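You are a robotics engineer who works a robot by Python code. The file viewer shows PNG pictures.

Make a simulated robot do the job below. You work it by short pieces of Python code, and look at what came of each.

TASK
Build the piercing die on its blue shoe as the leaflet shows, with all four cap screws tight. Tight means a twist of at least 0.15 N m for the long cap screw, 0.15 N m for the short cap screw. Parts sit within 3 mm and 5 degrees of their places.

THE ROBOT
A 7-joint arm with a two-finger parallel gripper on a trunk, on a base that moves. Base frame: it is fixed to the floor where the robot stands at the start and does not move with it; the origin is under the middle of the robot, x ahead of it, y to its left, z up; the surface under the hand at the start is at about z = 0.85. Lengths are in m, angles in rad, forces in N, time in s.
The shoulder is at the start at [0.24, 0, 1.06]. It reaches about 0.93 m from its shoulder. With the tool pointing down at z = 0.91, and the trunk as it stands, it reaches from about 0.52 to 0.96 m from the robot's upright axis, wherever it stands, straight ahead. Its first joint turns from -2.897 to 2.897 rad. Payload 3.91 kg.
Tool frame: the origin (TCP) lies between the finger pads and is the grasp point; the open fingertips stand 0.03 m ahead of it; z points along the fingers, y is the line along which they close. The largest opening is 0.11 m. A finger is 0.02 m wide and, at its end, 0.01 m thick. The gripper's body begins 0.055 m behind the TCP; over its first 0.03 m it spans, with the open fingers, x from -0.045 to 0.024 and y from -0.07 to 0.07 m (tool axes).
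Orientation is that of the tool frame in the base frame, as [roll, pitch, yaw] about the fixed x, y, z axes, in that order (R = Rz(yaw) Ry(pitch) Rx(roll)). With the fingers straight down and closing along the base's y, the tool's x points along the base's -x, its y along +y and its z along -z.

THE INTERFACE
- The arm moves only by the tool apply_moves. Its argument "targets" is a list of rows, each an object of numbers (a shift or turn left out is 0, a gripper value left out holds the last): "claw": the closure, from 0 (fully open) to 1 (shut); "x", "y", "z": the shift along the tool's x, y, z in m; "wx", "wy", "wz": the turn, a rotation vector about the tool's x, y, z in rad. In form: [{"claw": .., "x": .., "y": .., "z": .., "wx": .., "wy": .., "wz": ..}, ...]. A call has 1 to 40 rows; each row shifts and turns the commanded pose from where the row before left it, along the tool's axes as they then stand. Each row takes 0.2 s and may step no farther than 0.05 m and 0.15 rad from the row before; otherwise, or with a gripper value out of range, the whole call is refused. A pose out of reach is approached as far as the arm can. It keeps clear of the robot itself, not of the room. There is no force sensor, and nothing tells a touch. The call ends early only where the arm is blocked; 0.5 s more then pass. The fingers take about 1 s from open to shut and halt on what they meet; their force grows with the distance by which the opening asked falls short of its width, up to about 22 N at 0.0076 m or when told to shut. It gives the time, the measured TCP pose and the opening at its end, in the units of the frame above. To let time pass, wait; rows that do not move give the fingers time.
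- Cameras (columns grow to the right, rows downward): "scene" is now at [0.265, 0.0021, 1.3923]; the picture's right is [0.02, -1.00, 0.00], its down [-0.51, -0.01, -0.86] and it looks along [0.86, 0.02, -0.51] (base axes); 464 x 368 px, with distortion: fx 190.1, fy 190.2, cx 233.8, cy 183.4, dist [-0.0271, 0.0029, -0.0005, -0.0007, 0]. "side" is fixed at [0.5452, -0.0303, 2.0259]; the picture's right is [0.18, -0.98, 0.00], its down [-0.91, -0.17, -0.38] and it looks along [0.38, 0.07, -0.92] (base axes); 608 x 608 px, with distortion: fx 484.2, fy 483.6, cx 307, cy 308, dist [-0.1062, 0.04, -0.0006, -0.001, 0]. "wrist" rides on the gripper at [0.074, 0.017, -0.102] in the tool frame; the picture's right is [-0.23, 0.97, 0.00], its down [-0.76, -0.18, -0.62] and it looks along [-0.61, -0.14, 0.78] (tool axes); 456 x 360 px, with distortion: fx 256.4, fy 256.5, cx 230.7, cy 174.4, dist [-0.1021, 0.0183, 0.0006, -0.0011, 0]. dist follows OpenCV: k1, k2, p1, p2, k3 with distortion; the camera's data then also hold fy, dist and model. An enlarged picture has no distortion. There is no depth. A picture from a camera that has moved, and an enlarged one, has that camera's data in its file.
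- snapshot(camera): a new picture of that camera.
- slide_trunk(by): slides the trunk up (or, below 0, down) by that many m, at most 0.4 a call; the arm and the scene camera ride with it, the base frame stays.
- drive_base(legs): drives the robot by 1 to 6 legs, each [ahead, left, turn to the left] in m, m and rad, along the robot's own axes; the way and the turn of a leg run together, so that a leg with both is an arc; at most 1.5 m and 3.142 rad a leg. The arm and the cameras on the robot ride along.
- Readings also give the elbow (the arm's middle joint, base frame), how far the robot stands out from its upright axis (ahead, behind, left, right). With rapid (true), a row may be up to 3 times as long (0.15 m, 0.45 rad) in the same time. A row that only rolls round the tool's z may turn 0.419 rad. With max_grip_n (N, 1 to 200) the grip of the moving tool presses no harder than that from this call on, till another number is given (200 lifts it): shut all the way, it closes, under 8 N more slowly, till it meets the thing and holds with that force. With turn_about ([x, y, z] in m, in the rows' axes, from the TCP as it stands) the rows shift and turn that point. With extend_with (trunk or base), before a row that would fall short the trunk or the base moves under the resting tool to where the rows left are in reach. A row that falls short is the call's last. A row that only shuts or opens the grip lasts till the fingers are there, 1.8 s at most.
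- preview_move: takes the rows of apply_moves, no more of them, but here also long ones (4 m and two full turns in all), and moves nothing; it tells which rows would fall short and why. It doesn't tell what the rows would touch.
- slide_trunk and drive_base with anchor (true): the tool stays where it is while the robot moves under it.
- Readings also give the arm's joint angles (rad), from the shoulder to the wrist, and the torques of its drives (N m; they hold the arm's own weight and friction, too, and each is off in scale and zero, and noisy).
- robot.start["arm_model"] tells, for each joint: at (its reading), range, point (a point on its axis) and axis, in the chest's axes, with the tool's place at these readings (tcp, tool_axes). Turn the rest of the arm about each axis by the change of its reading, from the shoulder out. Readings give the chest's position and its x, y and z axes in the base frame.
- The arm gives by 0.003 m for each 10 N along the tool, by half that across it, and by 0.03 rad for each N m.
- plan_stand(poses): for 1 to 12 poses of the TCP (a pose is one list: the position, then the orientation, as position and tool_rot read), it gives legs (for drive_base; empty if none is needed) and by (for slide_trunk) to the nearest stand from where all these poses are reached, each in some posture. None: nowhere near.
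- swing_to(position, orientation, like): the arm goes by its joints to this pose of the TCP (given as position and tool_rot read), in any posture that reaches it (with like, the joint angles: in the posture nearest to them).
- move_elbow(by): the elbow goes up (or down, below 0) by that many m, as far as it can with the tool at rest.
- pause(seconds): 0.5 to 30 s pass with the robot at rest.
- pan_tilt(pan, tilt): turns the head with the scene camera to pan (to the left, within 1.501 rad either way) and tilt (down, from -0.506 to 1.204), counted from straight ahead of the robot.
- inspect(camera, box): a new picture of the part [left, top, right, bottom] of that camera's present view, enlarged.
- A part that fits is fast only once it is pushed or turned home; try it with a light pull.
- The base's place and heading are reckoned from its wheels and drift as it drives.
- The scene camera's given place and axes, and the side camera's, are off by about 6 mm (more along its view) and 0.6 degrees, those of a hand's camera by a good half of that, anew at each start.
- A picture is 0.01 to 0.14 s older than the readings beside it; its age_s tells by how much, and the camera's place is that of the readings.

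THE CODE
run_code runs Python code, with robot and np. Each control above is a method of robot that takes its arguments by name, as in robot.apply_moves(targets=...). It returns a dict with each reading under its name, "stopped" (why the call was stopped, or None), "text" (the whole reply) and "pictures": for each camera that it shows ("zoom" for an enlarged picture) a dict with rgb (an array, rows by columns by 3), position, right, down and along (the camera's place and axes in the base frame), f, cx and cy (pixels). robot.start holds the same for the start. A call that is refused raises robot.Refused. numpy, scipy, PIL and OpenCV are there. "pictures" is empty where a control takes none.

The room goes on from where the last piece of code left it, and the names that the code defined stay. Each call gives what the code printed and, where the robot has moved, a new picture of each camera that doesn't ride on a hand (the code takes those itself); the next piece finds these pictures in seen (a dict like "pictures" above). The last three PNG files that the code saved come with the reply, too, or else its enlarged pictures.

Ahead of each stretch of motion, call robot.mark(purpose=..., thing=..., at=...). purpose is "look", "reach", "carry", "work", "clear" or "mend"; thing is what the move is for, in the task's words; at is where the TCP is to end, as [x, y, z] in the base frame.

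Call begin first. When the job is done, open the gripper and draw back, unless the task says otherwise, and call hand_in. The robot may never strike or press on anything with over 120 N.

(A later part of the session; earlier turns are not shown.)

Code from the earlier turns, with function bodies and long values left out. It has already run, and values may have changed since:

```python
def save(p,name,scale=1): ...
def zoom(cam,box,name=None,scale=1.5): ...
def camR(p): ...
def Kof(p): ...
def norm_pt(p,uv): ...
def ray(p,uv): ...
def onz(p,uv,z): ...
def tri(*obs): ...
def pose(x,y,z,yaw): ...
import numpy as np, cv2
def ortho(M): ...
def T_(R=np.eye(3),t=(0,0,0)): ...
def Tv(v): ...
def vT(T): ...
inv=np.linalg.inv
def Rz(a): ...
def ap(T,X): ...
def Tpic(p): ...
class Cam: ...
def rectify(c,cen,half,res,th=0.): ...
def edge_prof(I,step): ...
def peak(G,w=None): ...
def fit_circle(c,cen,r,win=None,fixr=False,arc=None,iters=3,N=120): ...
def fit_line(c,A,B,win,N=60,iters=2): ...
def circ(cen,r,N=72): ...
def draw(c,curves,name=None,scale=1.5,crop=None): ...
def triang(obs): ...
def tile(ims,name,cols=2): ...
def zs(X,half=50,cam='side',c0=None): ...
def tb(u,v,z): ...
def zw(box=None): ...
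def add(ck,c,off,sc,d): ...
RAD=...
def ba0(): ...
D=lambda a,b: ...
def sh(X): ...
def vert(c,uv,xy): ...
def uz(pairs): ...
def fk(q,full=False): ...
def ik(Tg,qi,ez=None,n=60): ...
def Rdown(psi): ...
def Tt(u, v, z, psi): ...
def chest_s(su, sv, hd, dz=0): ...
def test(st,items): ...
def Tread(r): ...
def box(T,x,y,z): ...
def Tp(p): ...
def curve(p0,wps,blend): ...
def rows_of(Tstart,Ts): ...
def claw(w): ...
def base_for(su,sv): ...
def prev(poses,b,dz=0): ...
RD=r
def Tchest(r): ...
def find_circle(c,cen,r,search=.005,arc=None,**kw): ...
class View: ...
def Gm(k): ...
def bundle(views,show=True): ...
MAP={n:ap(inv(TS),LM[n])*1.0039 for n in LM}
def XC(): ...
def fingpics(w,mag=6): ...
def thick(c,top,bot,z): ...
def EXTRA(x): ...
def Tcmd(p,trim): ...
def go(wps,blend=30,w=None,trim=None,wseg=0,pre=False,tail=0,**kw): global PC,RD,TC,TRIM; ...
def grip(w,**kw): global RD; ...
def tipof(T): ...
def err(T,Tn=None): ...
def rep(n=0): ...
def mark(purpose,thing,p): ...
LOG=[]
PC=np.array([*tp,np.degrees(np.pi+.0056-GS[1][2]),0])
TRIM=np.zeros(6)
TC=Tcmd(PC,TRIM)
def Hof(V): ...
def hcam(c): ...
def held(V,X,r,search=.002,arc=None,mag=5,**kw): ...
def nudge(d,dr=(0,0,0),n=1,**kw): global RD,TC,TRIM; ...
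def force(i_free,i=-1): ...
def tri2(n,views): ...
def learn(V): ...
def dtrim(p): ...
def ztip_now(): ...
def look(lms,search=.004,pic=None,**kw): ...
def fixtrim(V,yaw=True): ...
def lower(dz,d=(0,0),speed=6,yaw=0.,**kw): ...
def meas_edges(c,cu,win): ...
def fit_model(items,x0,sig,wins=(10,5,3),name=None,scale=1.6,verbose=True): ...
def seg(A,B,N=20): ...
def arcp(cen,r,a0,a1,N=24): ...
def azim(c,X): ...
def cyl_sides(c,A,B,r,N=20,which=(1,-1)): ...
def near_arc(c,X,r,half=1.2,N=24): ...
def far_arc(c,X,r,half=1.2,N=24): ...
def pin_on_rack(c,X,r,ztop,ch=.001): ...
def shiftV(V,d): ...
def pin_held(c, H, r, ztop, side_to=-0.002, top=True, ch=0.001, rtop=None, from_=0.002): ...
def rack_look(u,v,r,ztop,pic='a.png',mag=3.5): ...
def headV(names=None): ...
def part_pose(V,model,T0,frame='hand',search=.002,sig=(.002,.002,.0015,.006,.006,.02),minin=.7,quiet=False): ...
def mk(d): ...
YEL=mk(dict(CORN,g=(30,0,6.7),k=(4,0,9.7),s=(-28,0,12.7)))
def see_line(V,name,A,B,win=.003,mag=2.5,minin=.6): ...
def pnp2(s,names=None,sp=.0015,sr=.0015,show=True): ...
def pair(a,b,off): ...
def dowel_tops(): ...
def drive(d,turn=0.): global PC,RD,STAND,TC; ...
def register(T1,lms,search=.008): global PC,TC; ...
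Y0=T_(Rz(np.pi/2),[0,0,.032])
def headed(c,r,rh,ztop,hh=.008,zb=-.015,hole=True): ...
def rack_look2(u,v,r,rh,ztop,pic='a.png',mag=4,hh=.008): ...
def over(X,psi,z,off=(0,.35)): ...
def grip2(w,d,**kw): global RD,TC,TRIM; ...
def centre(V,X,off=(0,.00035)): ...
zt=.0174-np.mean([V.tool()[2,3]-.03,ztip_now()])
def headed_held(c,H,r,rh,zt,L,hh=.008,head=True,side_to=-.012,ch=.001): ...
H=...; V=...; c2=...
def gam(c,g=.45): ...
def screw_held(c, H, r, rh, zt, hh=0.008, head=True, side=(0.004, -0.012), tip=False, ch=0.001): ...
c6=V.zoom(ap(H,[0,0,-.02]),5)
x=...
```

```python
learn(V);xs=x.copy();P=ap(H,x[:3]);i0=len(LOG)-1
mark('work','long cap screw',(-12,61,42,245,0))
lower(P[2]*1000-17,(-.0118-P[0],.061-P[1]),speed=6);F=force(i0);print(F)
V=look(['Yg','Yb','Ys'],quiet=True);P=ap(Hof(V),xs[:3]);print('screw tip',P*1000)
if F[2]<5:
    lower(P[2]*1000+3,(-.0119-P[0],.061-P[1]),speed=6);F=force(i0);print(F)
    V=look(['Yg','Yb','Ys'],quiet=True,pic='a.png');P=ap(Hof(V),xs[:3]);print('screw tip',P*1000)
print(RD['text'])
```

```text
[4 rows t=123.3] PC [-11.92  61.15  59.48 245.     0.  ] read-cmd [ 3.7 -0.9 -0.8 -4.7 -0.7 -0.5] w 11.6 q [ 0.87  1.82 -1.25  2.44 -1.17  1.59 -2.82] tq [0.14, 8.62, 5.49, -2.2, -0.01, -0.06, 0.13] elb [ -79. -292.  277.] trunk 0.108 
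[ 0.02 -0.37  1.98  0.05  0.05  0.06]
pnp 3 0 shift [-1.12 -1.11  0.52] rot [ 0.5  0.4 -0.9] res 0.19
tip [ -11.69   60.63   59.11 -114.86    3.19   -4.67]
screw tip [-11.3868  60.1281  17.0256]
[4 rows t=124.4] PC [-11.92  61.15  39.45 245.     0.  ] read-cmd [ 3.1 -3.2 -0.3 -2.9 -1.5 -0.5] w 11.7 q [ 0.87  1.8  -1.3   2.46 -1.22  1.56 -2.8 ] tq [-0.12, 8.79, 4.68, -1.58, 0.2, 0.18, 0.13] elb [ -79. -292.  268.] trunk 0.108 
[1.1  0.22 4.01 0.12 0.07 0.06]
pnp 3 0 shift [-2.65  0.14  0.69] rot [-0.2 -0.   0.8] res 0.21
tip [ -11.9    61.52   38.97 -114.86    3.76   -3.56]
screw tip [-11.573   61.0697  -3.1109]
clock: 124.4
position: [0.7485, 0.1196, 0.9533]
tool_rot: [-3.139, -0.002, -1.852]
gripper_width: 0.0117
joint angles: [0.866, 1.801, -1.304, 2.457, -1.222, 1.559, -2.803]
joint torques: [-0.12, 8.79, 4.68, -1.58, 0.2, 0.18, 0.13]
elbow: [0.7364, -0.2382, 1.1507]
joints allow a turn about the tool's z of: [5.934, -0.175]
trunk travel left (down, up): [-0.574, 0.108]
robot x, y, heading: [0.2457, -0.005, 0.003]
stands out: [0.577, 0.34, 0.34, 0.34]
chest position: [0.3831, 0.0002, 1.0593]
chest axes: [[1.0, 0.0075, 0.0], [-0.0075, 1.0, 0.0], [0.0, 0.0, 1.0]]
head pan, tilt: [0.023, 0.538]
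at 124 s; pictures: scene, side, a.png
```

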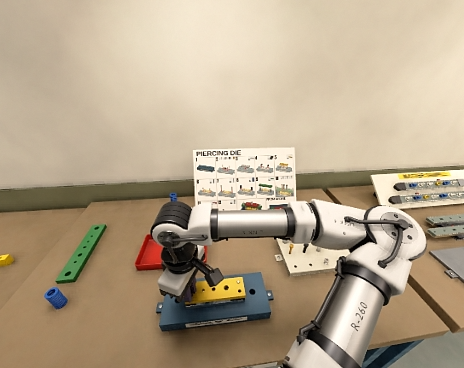

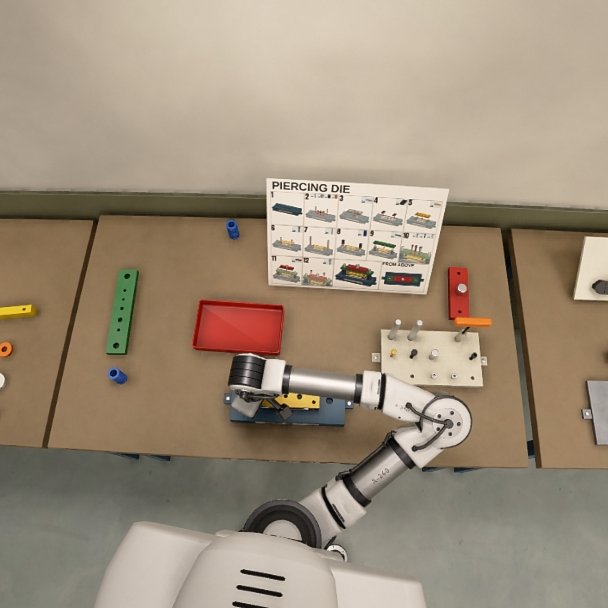

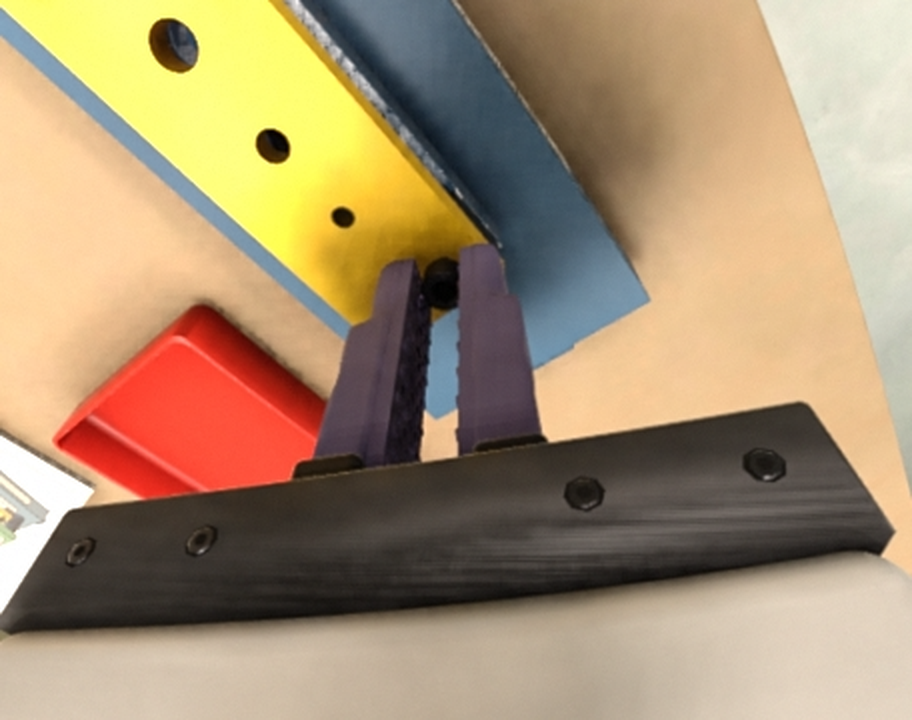

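```python
lower(3,speed=3);F=force(i0);print(F)
V=look(['Yg','Yb','Ys'],quiet=True);P=ap(Hof(V),xs[:3]);print('screw tip',P*1000)
c6=V.zoom(ap(Hof(V),[0,0,0]),6);draw(gam(c6),[circ(ap(Hof(V),[.0002,.00028,zt-.0004]),.0065)],'a.png',2)
```

```text
[1 rows t=124.8] PC [-11.92  61.15  36.45 245.     0.  ] read-cmd [ 3.1 -3.2  2.7 -2.9 -1.5 -0.5] w 11.7 q [ 0.86  1.8  -1.31  2.46 -1.22  1.56 -2.8 ] tq [-0.38, 8.02, 3.06, -1.32, 0.11, 0.0, 0.07] elb [ -79. -294.  265.] trunk 0.108 
[-0.02 -0.46 10.02  0.1  -0.05  0.01]
pnp 3 0 shift [-2.67  0.19  0.69] rot [-0.1 -0.   0.8] res 0.18
tip [ -11.9    61.52   38.96 -114.86    3.99   -3.93]
screw tip [-11.5622  61.0516  -3.1227]
at 125 s; pictures: scene, side, a.png
```

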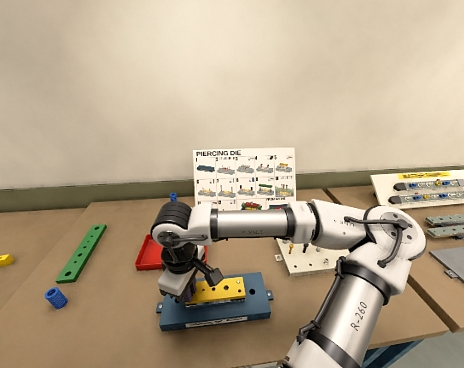

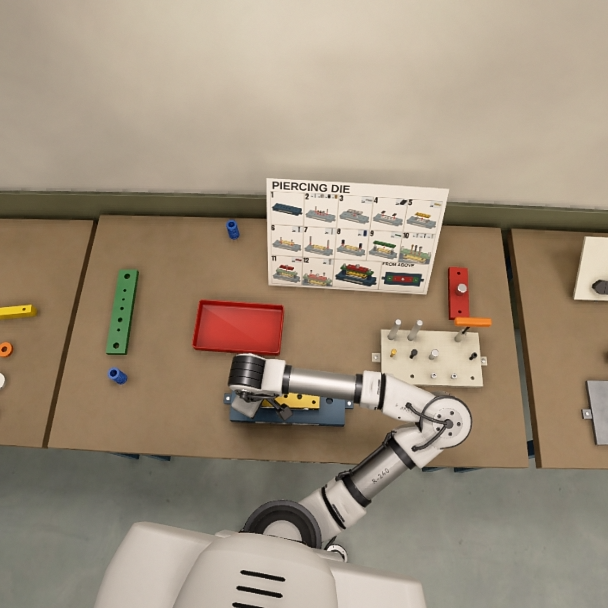

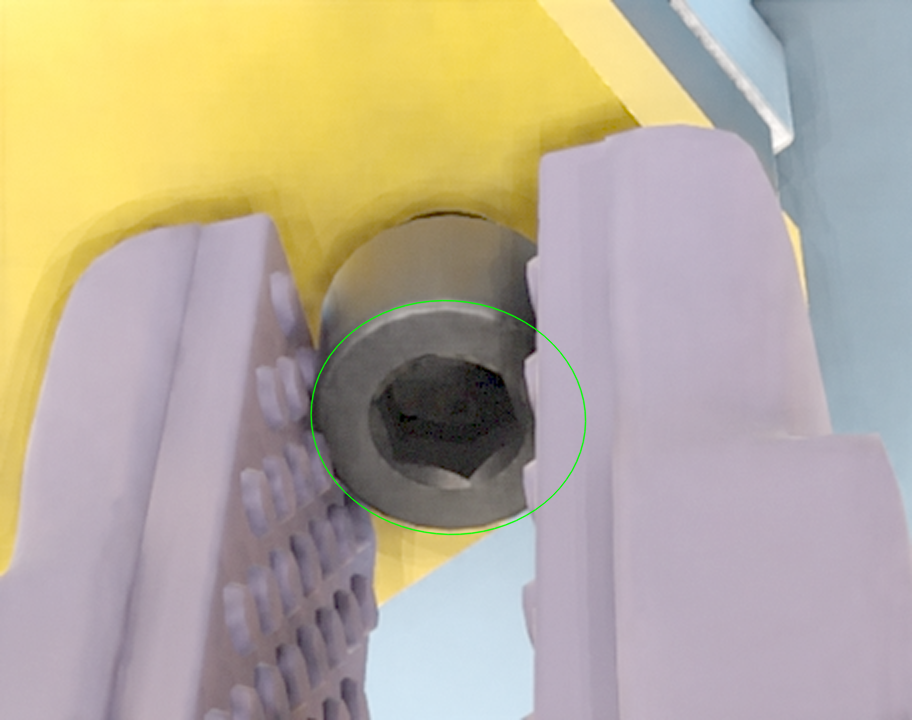

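```python
def roll(a,w=None,step=.415,pre=[],post=[],**kw):
    """a>0: clockwise from above"""
    global PC,TC,RD
    n=int(np.ceil(abs(a)/step+.6));wts=np.ones(n)
    if n>2: wts[0]=wts[-1]=.7
    wts=wts/wts.sum()*a
    rows=[{'wz':float(x)} for x in wts]
    if w is not None: rows[0]['claw']=claw(w)
    RD=robot.apply_moves(targets=pre+rows+post,**kw);PC=PC.copy();PC[3]-=np.degrees(a);TC=Tcmd(PC,TRIM);rep(n)
    if RD['stopped']: print(RD['text'])
def hexfit(c,X,af=.0062,name=None,rh=.0065):
    """head top centre and hex angle (deg, of a corner, mod 60) in the camera's frame"""
    R=af/np.sqrt(3)*1.0
    th=np.linspace(0,2*np.pi,180,endpoint=False);e=np.stack([np.cos(th),np.sin(th),0*th],-1);s=np.arange(.0022,.0048,.00003)
    G=edge_prof(c.samp(np.array(X)+e[:,None]*s[None,:,None]),1);i,m=peak(G);r=s[0]+i*.00003
    z=(r*np.exp(6j*th)).mean();return np.degrees(np.angle(z))/6%60,abs(z)*1000,r.mean()*1000
roll(5.8);F=force(i0);print(F)
V=look(['Yg','Yb','Ys','pL'],quiet=True,pic='b.png');P=ap(Hof(V),xs[:3]);print('screw tip',P*1000)
c6=V.zoom(ap(Hof(V),[0,0,0]),6);draw(gam(c6),[circ(ap(Hof(V),[.0002,.00028,zt-.0004]),.0065)],'a.png',2)
```

```text
[15 rows t=128.2] PC [-11.92  61.15  36.45 -87.32   0.  ] read-cmd [ 4.6 -1.8  0.4  1.2 -3.5  4.3] w 11.8 q [ 0.91  1.94 -1.35  2.46 -1.17  1.41  2.94] tq [0.89, 8.63, 3.98, -1.33, 0.36, 0.66, 0.09] elb [ -96. -290.  314.] trunk 0.108 
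[ 1.35  2.62  4.71  0.01 -0.07  0.03]
pnp 2 0 shift [-0.24 -1.17  1.19] rot [ 0.2  0.3 -0.5] res 0.28
tip [-12.21  61.28  37.59 -86.83   5.35   4.08]
screw tip [-11.6916  61.2672  -4.4971]
at 128 s; pictures: scene, side, b.png, a.png
```

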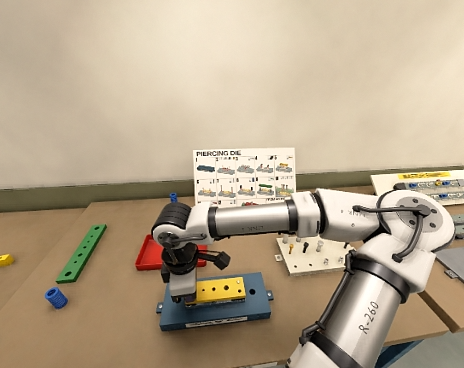

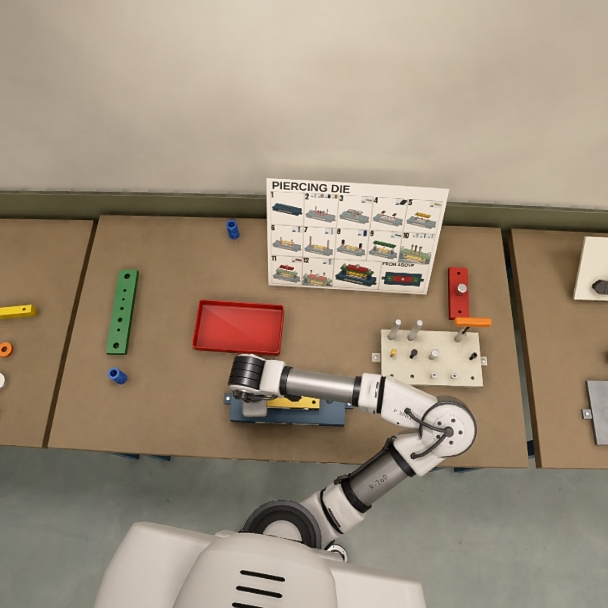

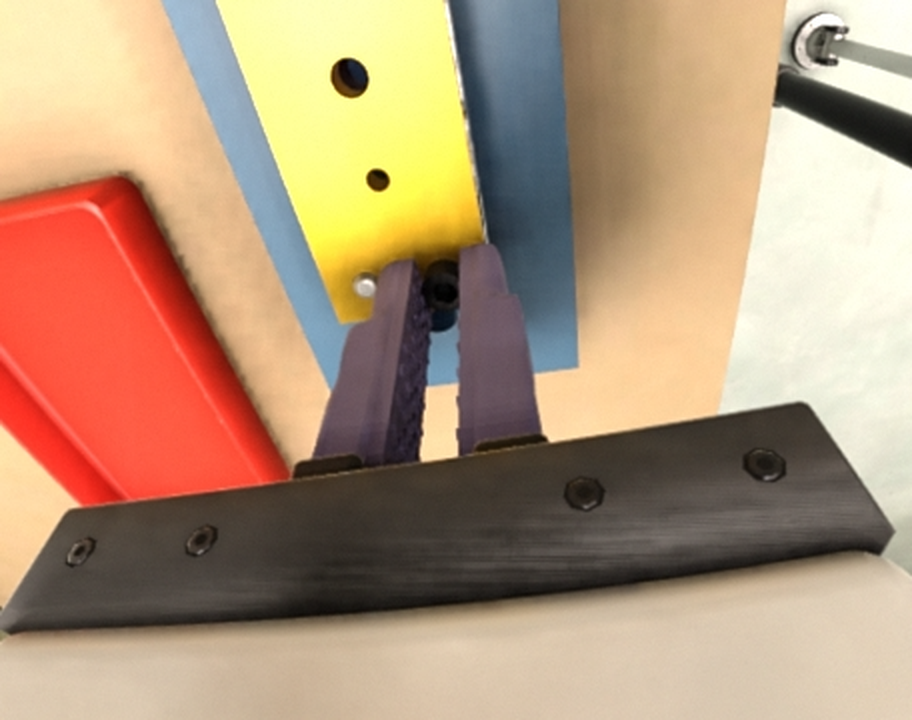

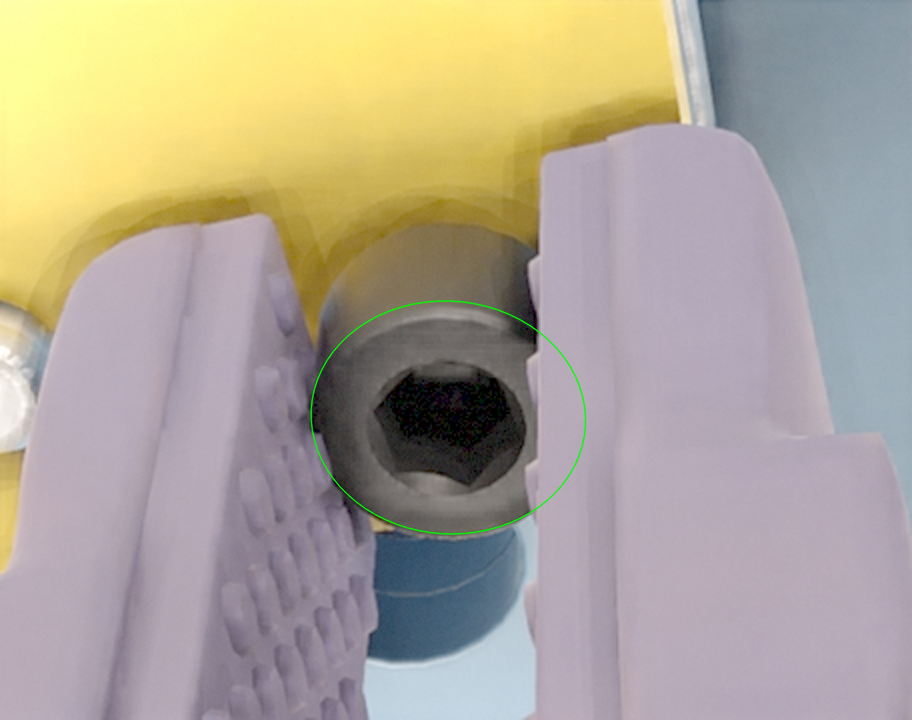

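```python
def shift_row(d,w=None):
    global TRIM,TC
    TRIM=TRIM+np.r_[d,0,0,0];T=Tcmd(PC,TRIM);rows=rows_of(TC,[T]);TC=T
    if w is not None: rows[0]['claw']=claw(w)
    return rows
def head_state(V,n,ztop,pic=None,rh=.0065):
    """fit the screw head (free in x,y,z) seen between the fingers"""
    c=V.zoom([MAP[n][0],MAP[n][1],ztop-.003],6);g=gam(c,.6)
    def fun(x): return [far_arc(c,[x[0],x[1],x[2]-.0005],rh,.7),near_arc(c,[x[0],x[1],x[2]-.008],rh,.9),near_arc(c,[x[0],x[1],x[2]-.0003],rh-.0002,.7)]
    return fit_model([(g,fun)],[MAP[n][0],MAP[n][1],ztop],[.0002,.0002,.003],wins=(14,7,3),name=pic,scale=1.6)
def stroke(dz=0.,a=5.8):
    roll(-a,pre=[{'claw':claw(20)}]+(shift_row([0,0,dz]) if dz else []))
    roll(a,pre=[{'claw':1.}])
MAP['scL']=np.array([-.0117,.061,.04])
stroke(dz=.0007);print(force(i0))
V=look(['Yg','Yb','Ys','pL'],quiet=True);x=head_state(V,'scL',.0425,'a.png')
```

```text
[15 rows t=132.6] PC [-11.92  61.15  36.45 245.     0.  ] read-cmd [ 3.1 -2.1 -1.2 -1.1 -2.4  4.5] w 19.8 q [ 0.81  1.61 -1.25  2.47 -1.3   1.74 -2.75] tq [0.18, 9.26, 5.62, -1.77, 0.1, 0.09, 0.08] elb [ -58. -291.  206.] trunk 0.108 
[15 rows t=136.6] PC [-11.92  61.15  36.45 -87.32   0.  ] read-cmd [ 3.7 -3.1 -1.5 -7.   0.2 -1.7] w 12.5 q [ 0.91  1.99 -1.36  2.46 -1.15  1.38  2.92] tq [-0.72, 8.36, 7.03, -2.92, 0.13, -0.93, 0.15] elb [-102. -283.  331.] trunk 0.108 
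[-0.19 -3.96 -1.38  0.02  0.03  0.09]
pnp 2 0 shift [-1.35 -1.5  -0.22] rot [ 0.5  0.8 -0.9] res 0.57
tip [-12.17  60.17  35.57 -87.25  -0.04  -5.7 ]
fit [-11.9   60.52  42.8 ] inl 0.72
at 137 s; pictures: scene, side, a.png
```

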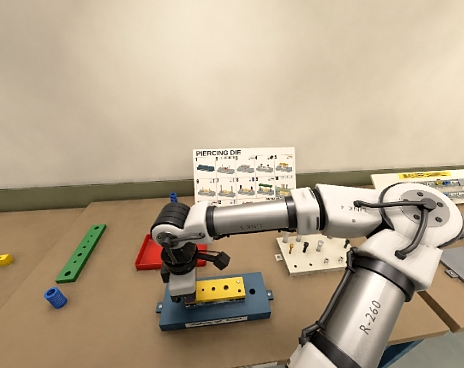

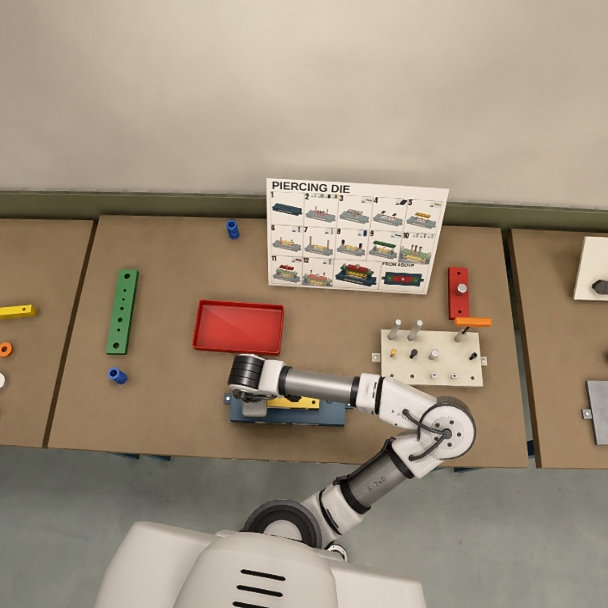

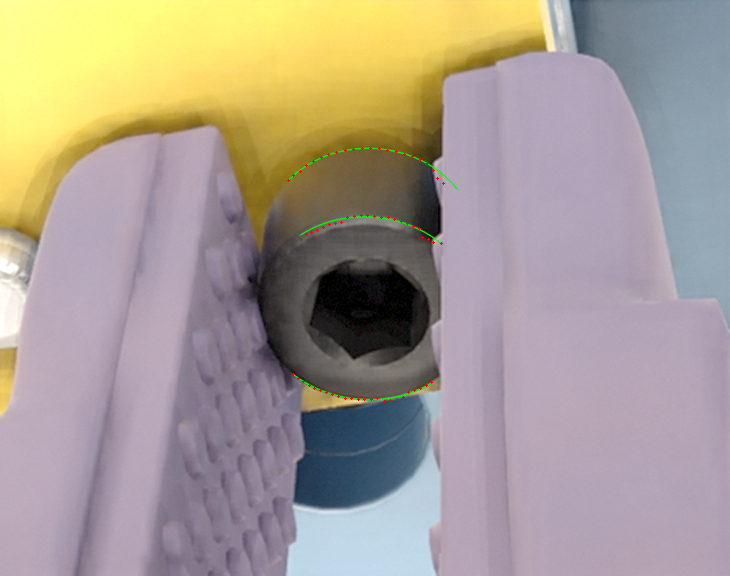

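```python
stroke(dz=.0008);print(force(i0))
V=look(['Yg','Yb','Ys','pL'],quiet=True);x=head_state(V,'scL',.0415,'a.png')
VC=headV(['pR','YsR','Ys','Yb']);save(gam(VC.zoom([-.012,.061,.035],6),.7).rgb,'b.png',2)
```

```text
[15 rows t=140.9] PC [-11.92  61.15  36.45 245.     0.  ] read-cmd [ 4.4 -1.8 -2.   1.6 -3.6  4.5] w 20.3 q [ 0.82  1.63 -1.25  2.46 -1.28  1.72 -2.76] tq [-0.4, 9.8, 5.87, -1.8, 0.16, 0.08, 0.15] elb [ -62. -293.  211.] trunk 0.108 
[15 rows t=145.0] PC [-11.92  61.15  36.45 -87.32   0.  ] read-cmd [ 3.9 -2.2 -2.4 -3.8 -3.8 -1.7] w 11.8 q [ 0.91  1.96 -1.35  2.46 -1.17  1.41  2.94] tq [-0.05, 8.69, 6.26, -1.84, 0.79, -0.03, 0.11] elb [-100. -288.  318.] trunk 0.108 
[ 2.89 -0.53 -2.3   0.01 -0.04  0.05]
pnp 2 0 shift [-0.96 -2.52 -0.69] rot [ 0.6  0.8 -0.9] res 0.57
tip [-12.09  60.67  36.19 -87.17   5.72  -1.66]
fit [-11.88  60.48  41.67] inl 0.76
pnp 4 0 shift [ 0.61 -0.52 -0.75] rot [-0.3 -0.1  0.4] res 0.54
at 145 s; pictures: scene, side, a.png, b.png
```

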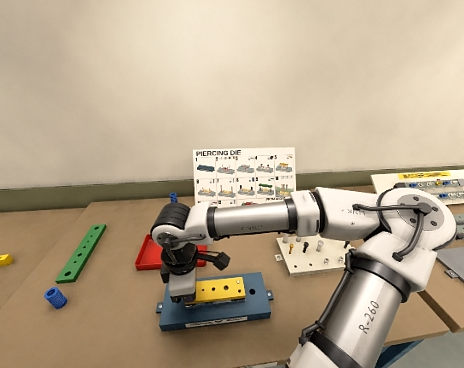

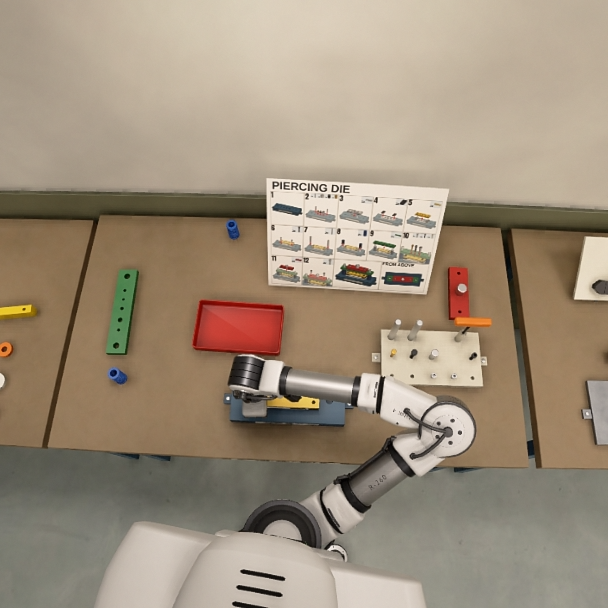

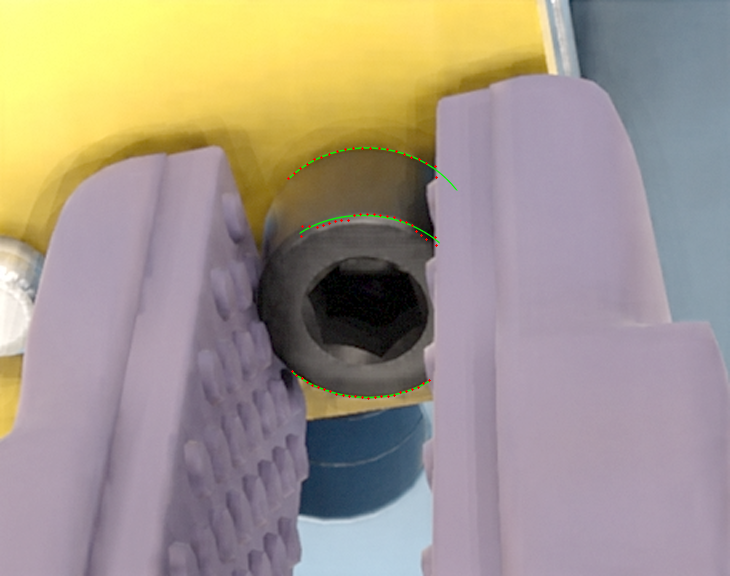

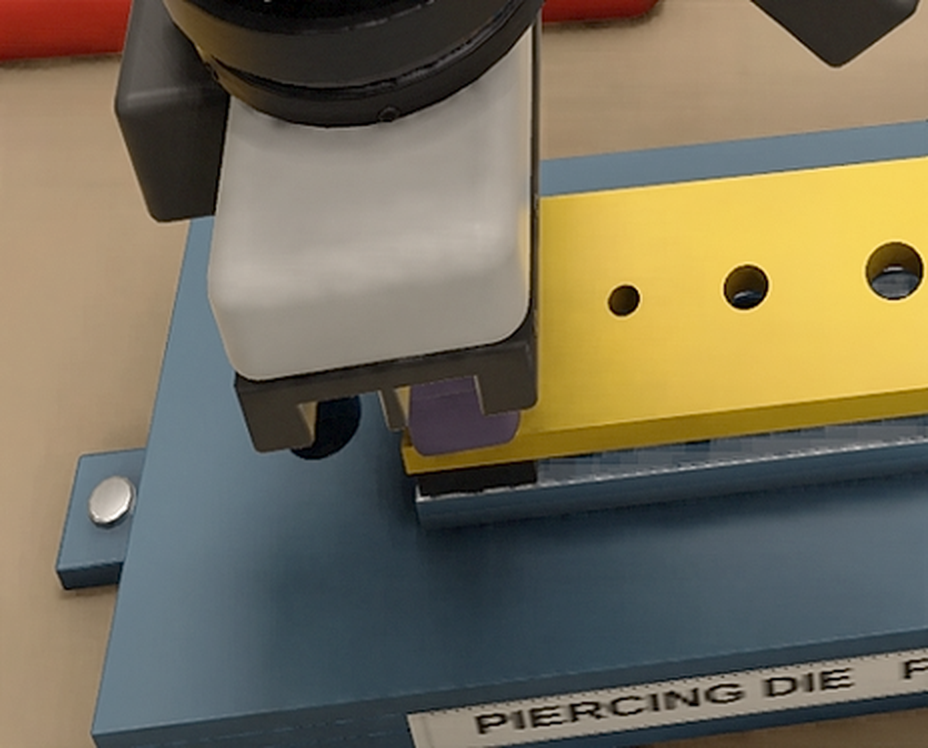

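```python
stroke(dz=0);print(force(i0))
V=look(['Yg','Yb','Ys','pL'],quiet=True);x=head_state(V,'scL',.0405,'a.png')
mark('clear','long cap screw',(-12,61,75,-87,0));grip(26)
t=(120,-450,42,-5,0)
wp=[(PC[0],PC[1],72,PC[3],0),(60,-400,72,-10,0),(t[0]-8,t[1],66,t[3],0),t+(25,)]
print(go(wp,blend=[22,40,12],pre=True))
# clearance of hand camera and body from the key's handle, from the stored side/head pictures
VC=View('scene');VS2=View('side');a=VS2.zoom([.17,-.42,.08],6);b=VC.zoom([.17,-.42,.06],6)
HB=lambda z:np.array([[.161,-.378,z],[.179,-.378,z],[.179,-.462,z],[.161,-.462,z],[.161,-.378,z]])
tile([draw(k,[HB(.118),HB(.1),circ([.17,-.42,.034],.008)],scale=1.4) for k in(a,b)],'b.png')
```

```text
[15 rows t=149.1] PC [-11.92  61.15  36.45 245.     0.  ] read-cmd [ 3.7 -1.2 -1.5 -3.8 -1.1  3.5] w 19.5 q [ 0.81  1.62 -1.25  2.46 -1.29  1.74 -2.75] tq [0.21, 9.09, 5.96, -1.86, 0.04, -0.01, 0.03] elb [ -57. -290.  203.] trunk 0.108 
[15 rows t=153.4] PC [-11.92  61.15  36.45 -87.32   0.  ] read-cmd [ 4.  -3.2 -2.8 -4.  -0.8 -3.7] w 12.4 q [ 0.92  1.99 -1.36  2.46 -1.15  1.37  2.93] tq [0.58, 8.82, 7.32, -3.18, 0.13, 0.17, -0.01] elb [-104. -282.  328.] trunk 0.108 
[ 0.39  0.84 -5.92 -0.03 -0.03 -0.06]
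pnp 2 0 shift [-1.05 -2.58 -0.64] rot [ 0.4  0.3 -0.3] res 0.22
tip [-12.17  60.62  35.99 -87.36   3.82  -1.98]
fit [-11.92  60.51  40.46] inl 0.81
[1 rows t=154.9] PC [-11.92  61.15  36.45 -87.32   0.  ] read-cmd [ 3.8 -2.5 -2.1 -2.9 -2.7  3.3] w 26.4 q [ 0.92  1.99 -1.36  2.46 -1.15  1.37  2.92] tq [-0.26, 8.08, 5.32, -2.41, 0.01, -0.02, 0.11] elb [-104. -282.  328.] trunk 0.108 
(18, 'every row is in reach')
at 155 s; pictures: scene, side, a.png, b.png
```

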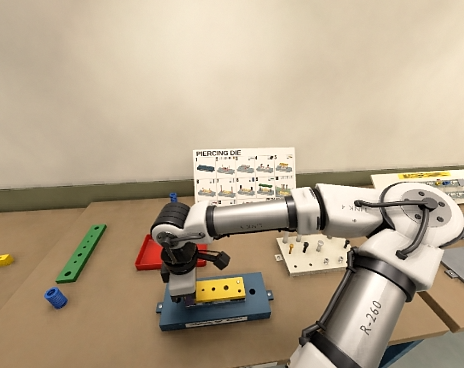

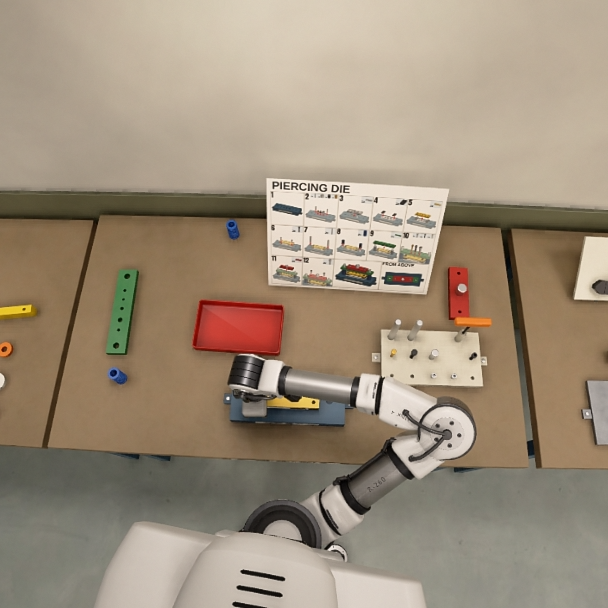

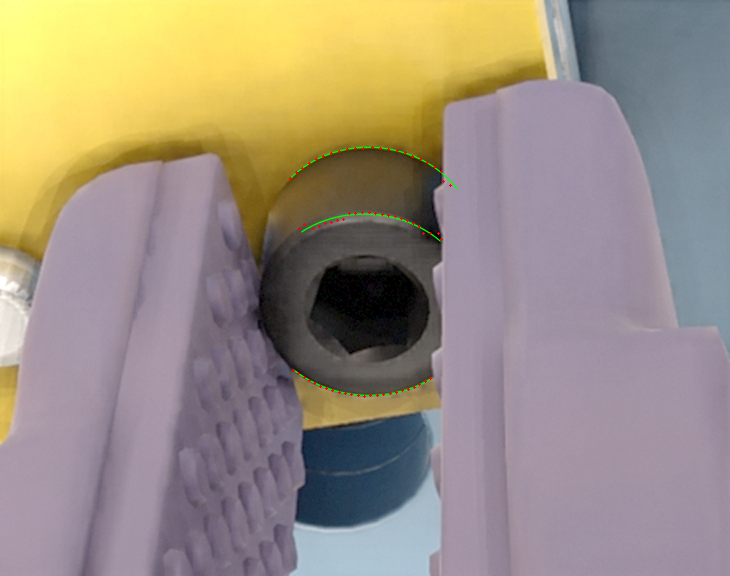

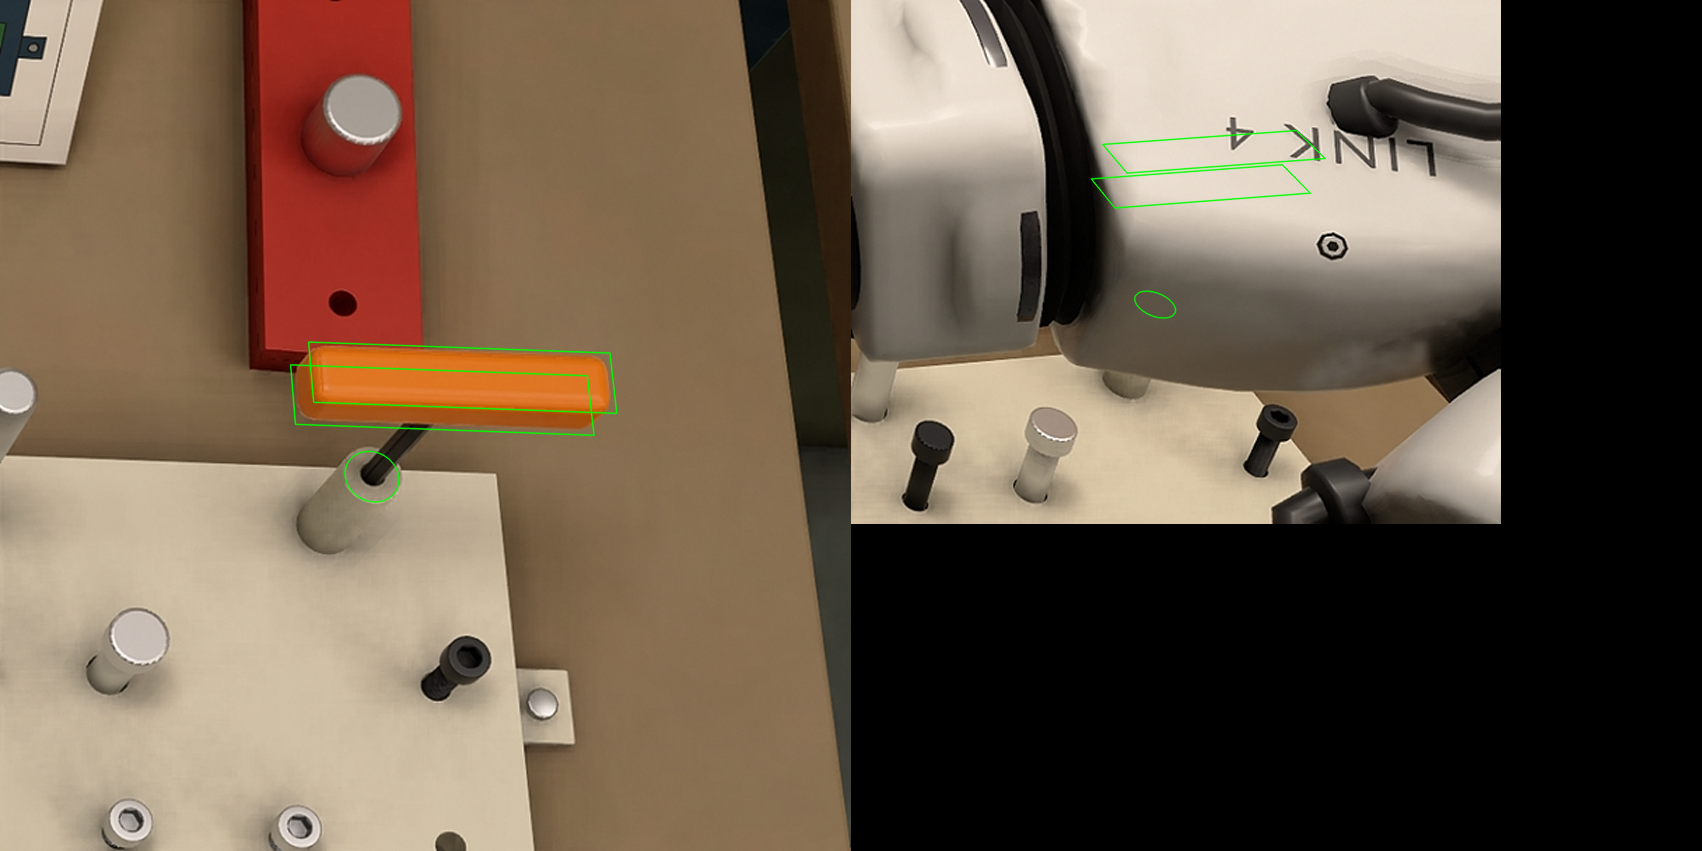

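```python
t=(120,-450,42,0,0)
wp=[(PC[0],PC[1],72,PC[3],0),(t[0],t[1],66,t[3],0),t+(25,)]
mark('reach','second long cap screw',(120,-450,11,0,0))
go(wp,blend=[22,18],trim=dtrim((70,-450,40,150,0)),w=32,wseg=1)
V=rack_look2(.12,-.45,.004,.0065,.0174,'a.png');save(V.p,'b.png',2)
VC=headV(['pL','pR']);VS2=View('side')
for v in(VC,VS2): Yp=part_pose(v,{k:YEL[k] for k in 'cgks'},Y0,frame='shoe',sig=(.002,.002,.0001,.001,.001,.02),search=.002)
save(gam(VC.zoom([0,.03,.035],6),.7).rgb,'c.png',2)
```

```text
[17 rows t=158.7] PC [ 120. -450.   42.    0.    0.] read-cmd [ 3.7 -1.3 -0.6 -0.6 -2.   0.8] w 32.3 q [ 1.35  1.68 -1.44  1.35 -1.49  1.72 -0.12] tq [-0.16, 15.34, 7.73, -0.51, 0.0, -0.06, 0.15] elb [-231. -369.  218.] trunk 0.108 

tip [ 119.5  -447.47   41.88   -0.07    2.07    0.64]
fit [ 120.57 -449.09    0.02    0.14   -0.02] inl 0.75
tip [ 118.93 -448.38   41.88   -0.07    2.07    0.64]
top in hand [  1.0379  -1.4941 -24.4924]
pnp 2 0 shift [-0.06 -0.02  0.05] rot [-0.   0.1  0.1] res 0.03
part ['c', 'g', 'k', 's'] pose [   0.49    0.35   32.      0.     -0.   1570.43] res 0.09
part ['c', 'g', 'k', 's'] pose [   0.5     0.43   32.      0.     -0.01 1570.66] res 0.11
at 159 s; pictures: scene, side, a.png, b.png, c.png
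```

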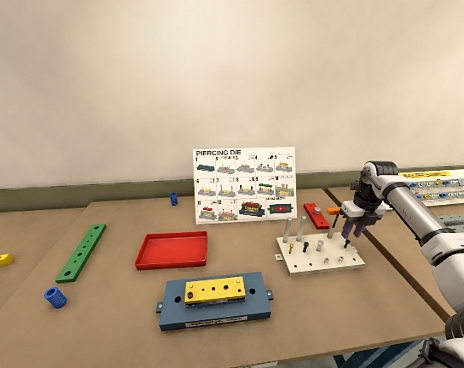

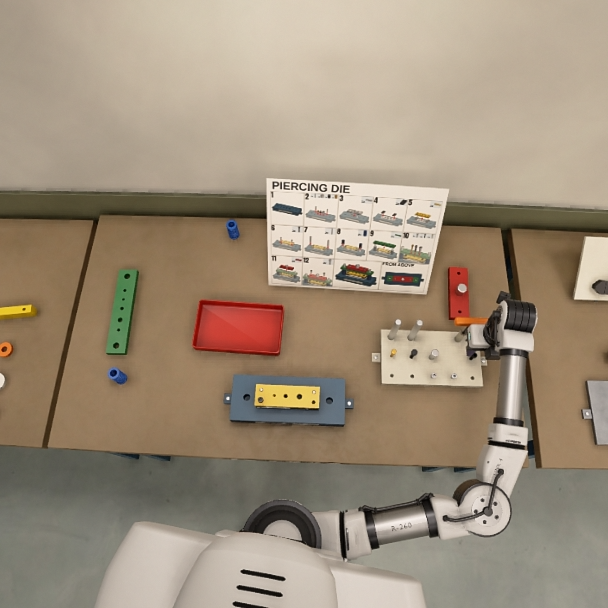

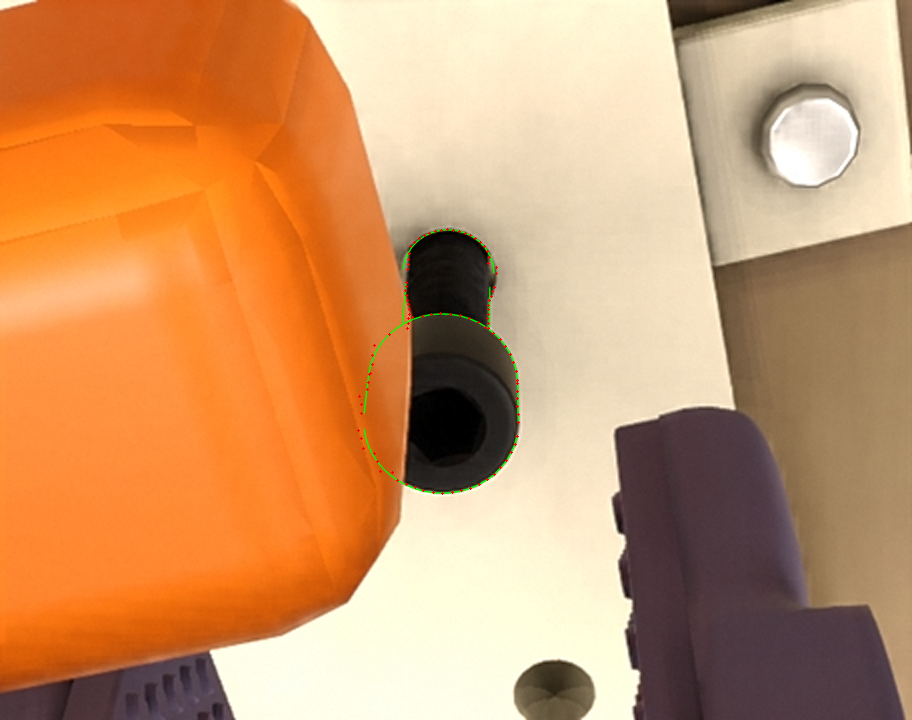

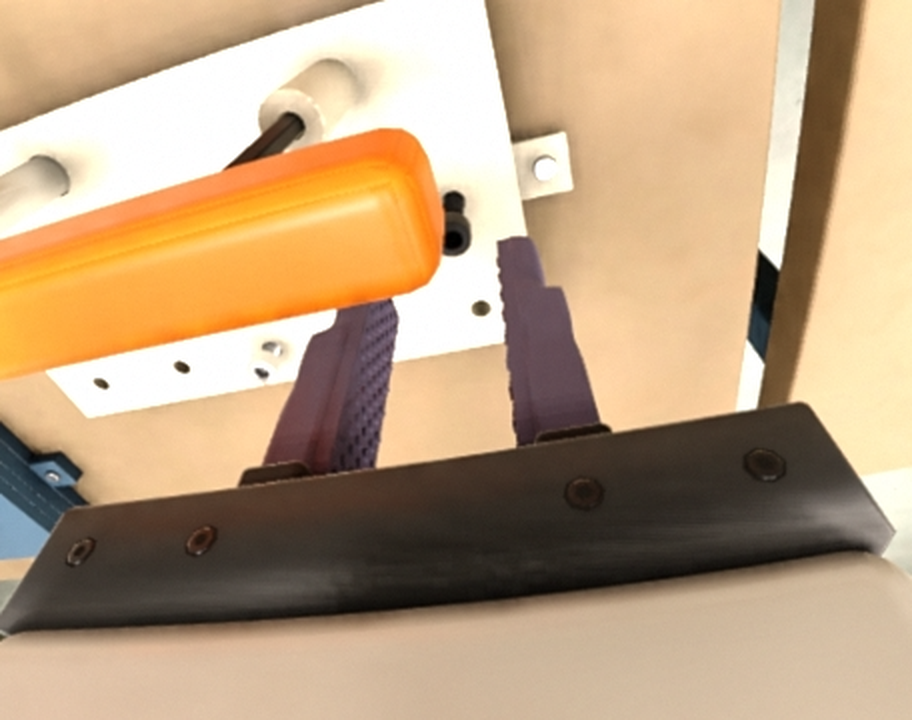

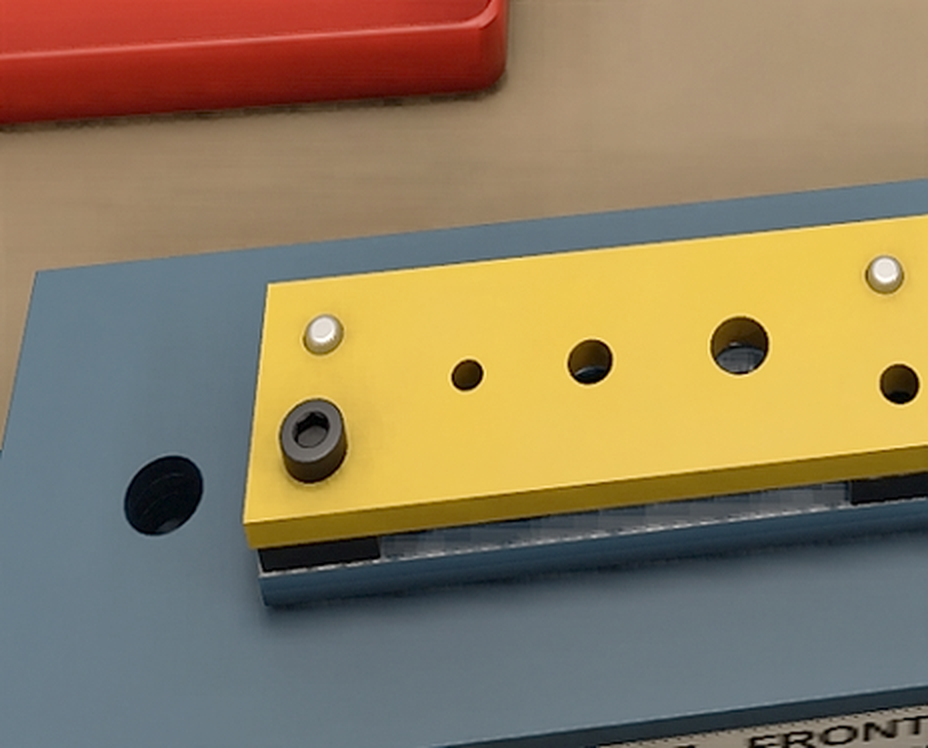

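```python
def setY(u,v,a):
    for k,n in zip('abcdgks',['YsL','YdL','YsR','YdR','Yg','Yb','Ys']): MAP[n]=ap(T_(Rz(np.pi/2+a),[u,v,.032]),YEL[k][:3])
setY(.0005,.00039,-.0002)
def hexc(X,af,a,N=6):
    R=af/np.sqrt(3);P=[np.array(X)+R*np.array([np.cos(a+k*np.pi/3),np.sin(a+k*np.pi/3),0]) for k in range(7)]
    return [seg(P[k]*.85+P[k+1]*.15,P[k]*.15+P[k+1]*.85,N) for k in range(6)]
def screw_top(n,views,z0,pic=None,g=.6):
    cs=[gam(v.zoom([MAP[n][0],MAP[n][1],z0],6),g) for v in views]
    its=[(c,(lambda x,c=c:[far_arc(c,[x[0],x[1],x[2]-.0005],.0065,1.5),near_arc(c,[x[0],x[1],x[2]-.008],.0065,1.5)])) for c in cs]
    x=fit_model(its,[MAP[n][0],MAP[n][1],z0],[.001,.001,.002],wins=(4,2.5,2));MAP[n]=x.copy()
    if pic: tile([rectify(c,x,.009,.00003) for c in cs],pic,len(cs))
    return x
screw_top('scL',[VC,VS2],.0405,'a.png')
learn(V)
go([over(V.top*1000,0,11)+(12,)],trim=fixtrim(V,yaw=False),early=True)
V=look([],pic='b.png');print(ztip_now())
VC=View('scene');c=VC.zoom([.12,-.45,.03],6);draw(c,[circ([.12,-.45,.0174],.0065)],'c.png',2)
```

```text
fit [-11.67  61.12  39.95] inl 1.0
[3 rows t=159.8] PC [ 120.02 -450.21   11.      0.      0.  ] read-cmd [ 3.7 -0.4 -1.  -0.6 -2.  -0.2] w 32.3 q [ 1.35  1.64 -1.47  1.37 -1.52  1.68 -0.12] tq [0.39, 15.11, 7.75, -0.28, 0.02, -0.1, 0.15] elb [-231. -372.  203.] trunk 0.108 

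tip [ 120.94 -447.49   11.42   -0.1     1.6     1.18]
0.011317757255729283
at 160 s; pictures: scene, side, a.png, b.png, c.png
```

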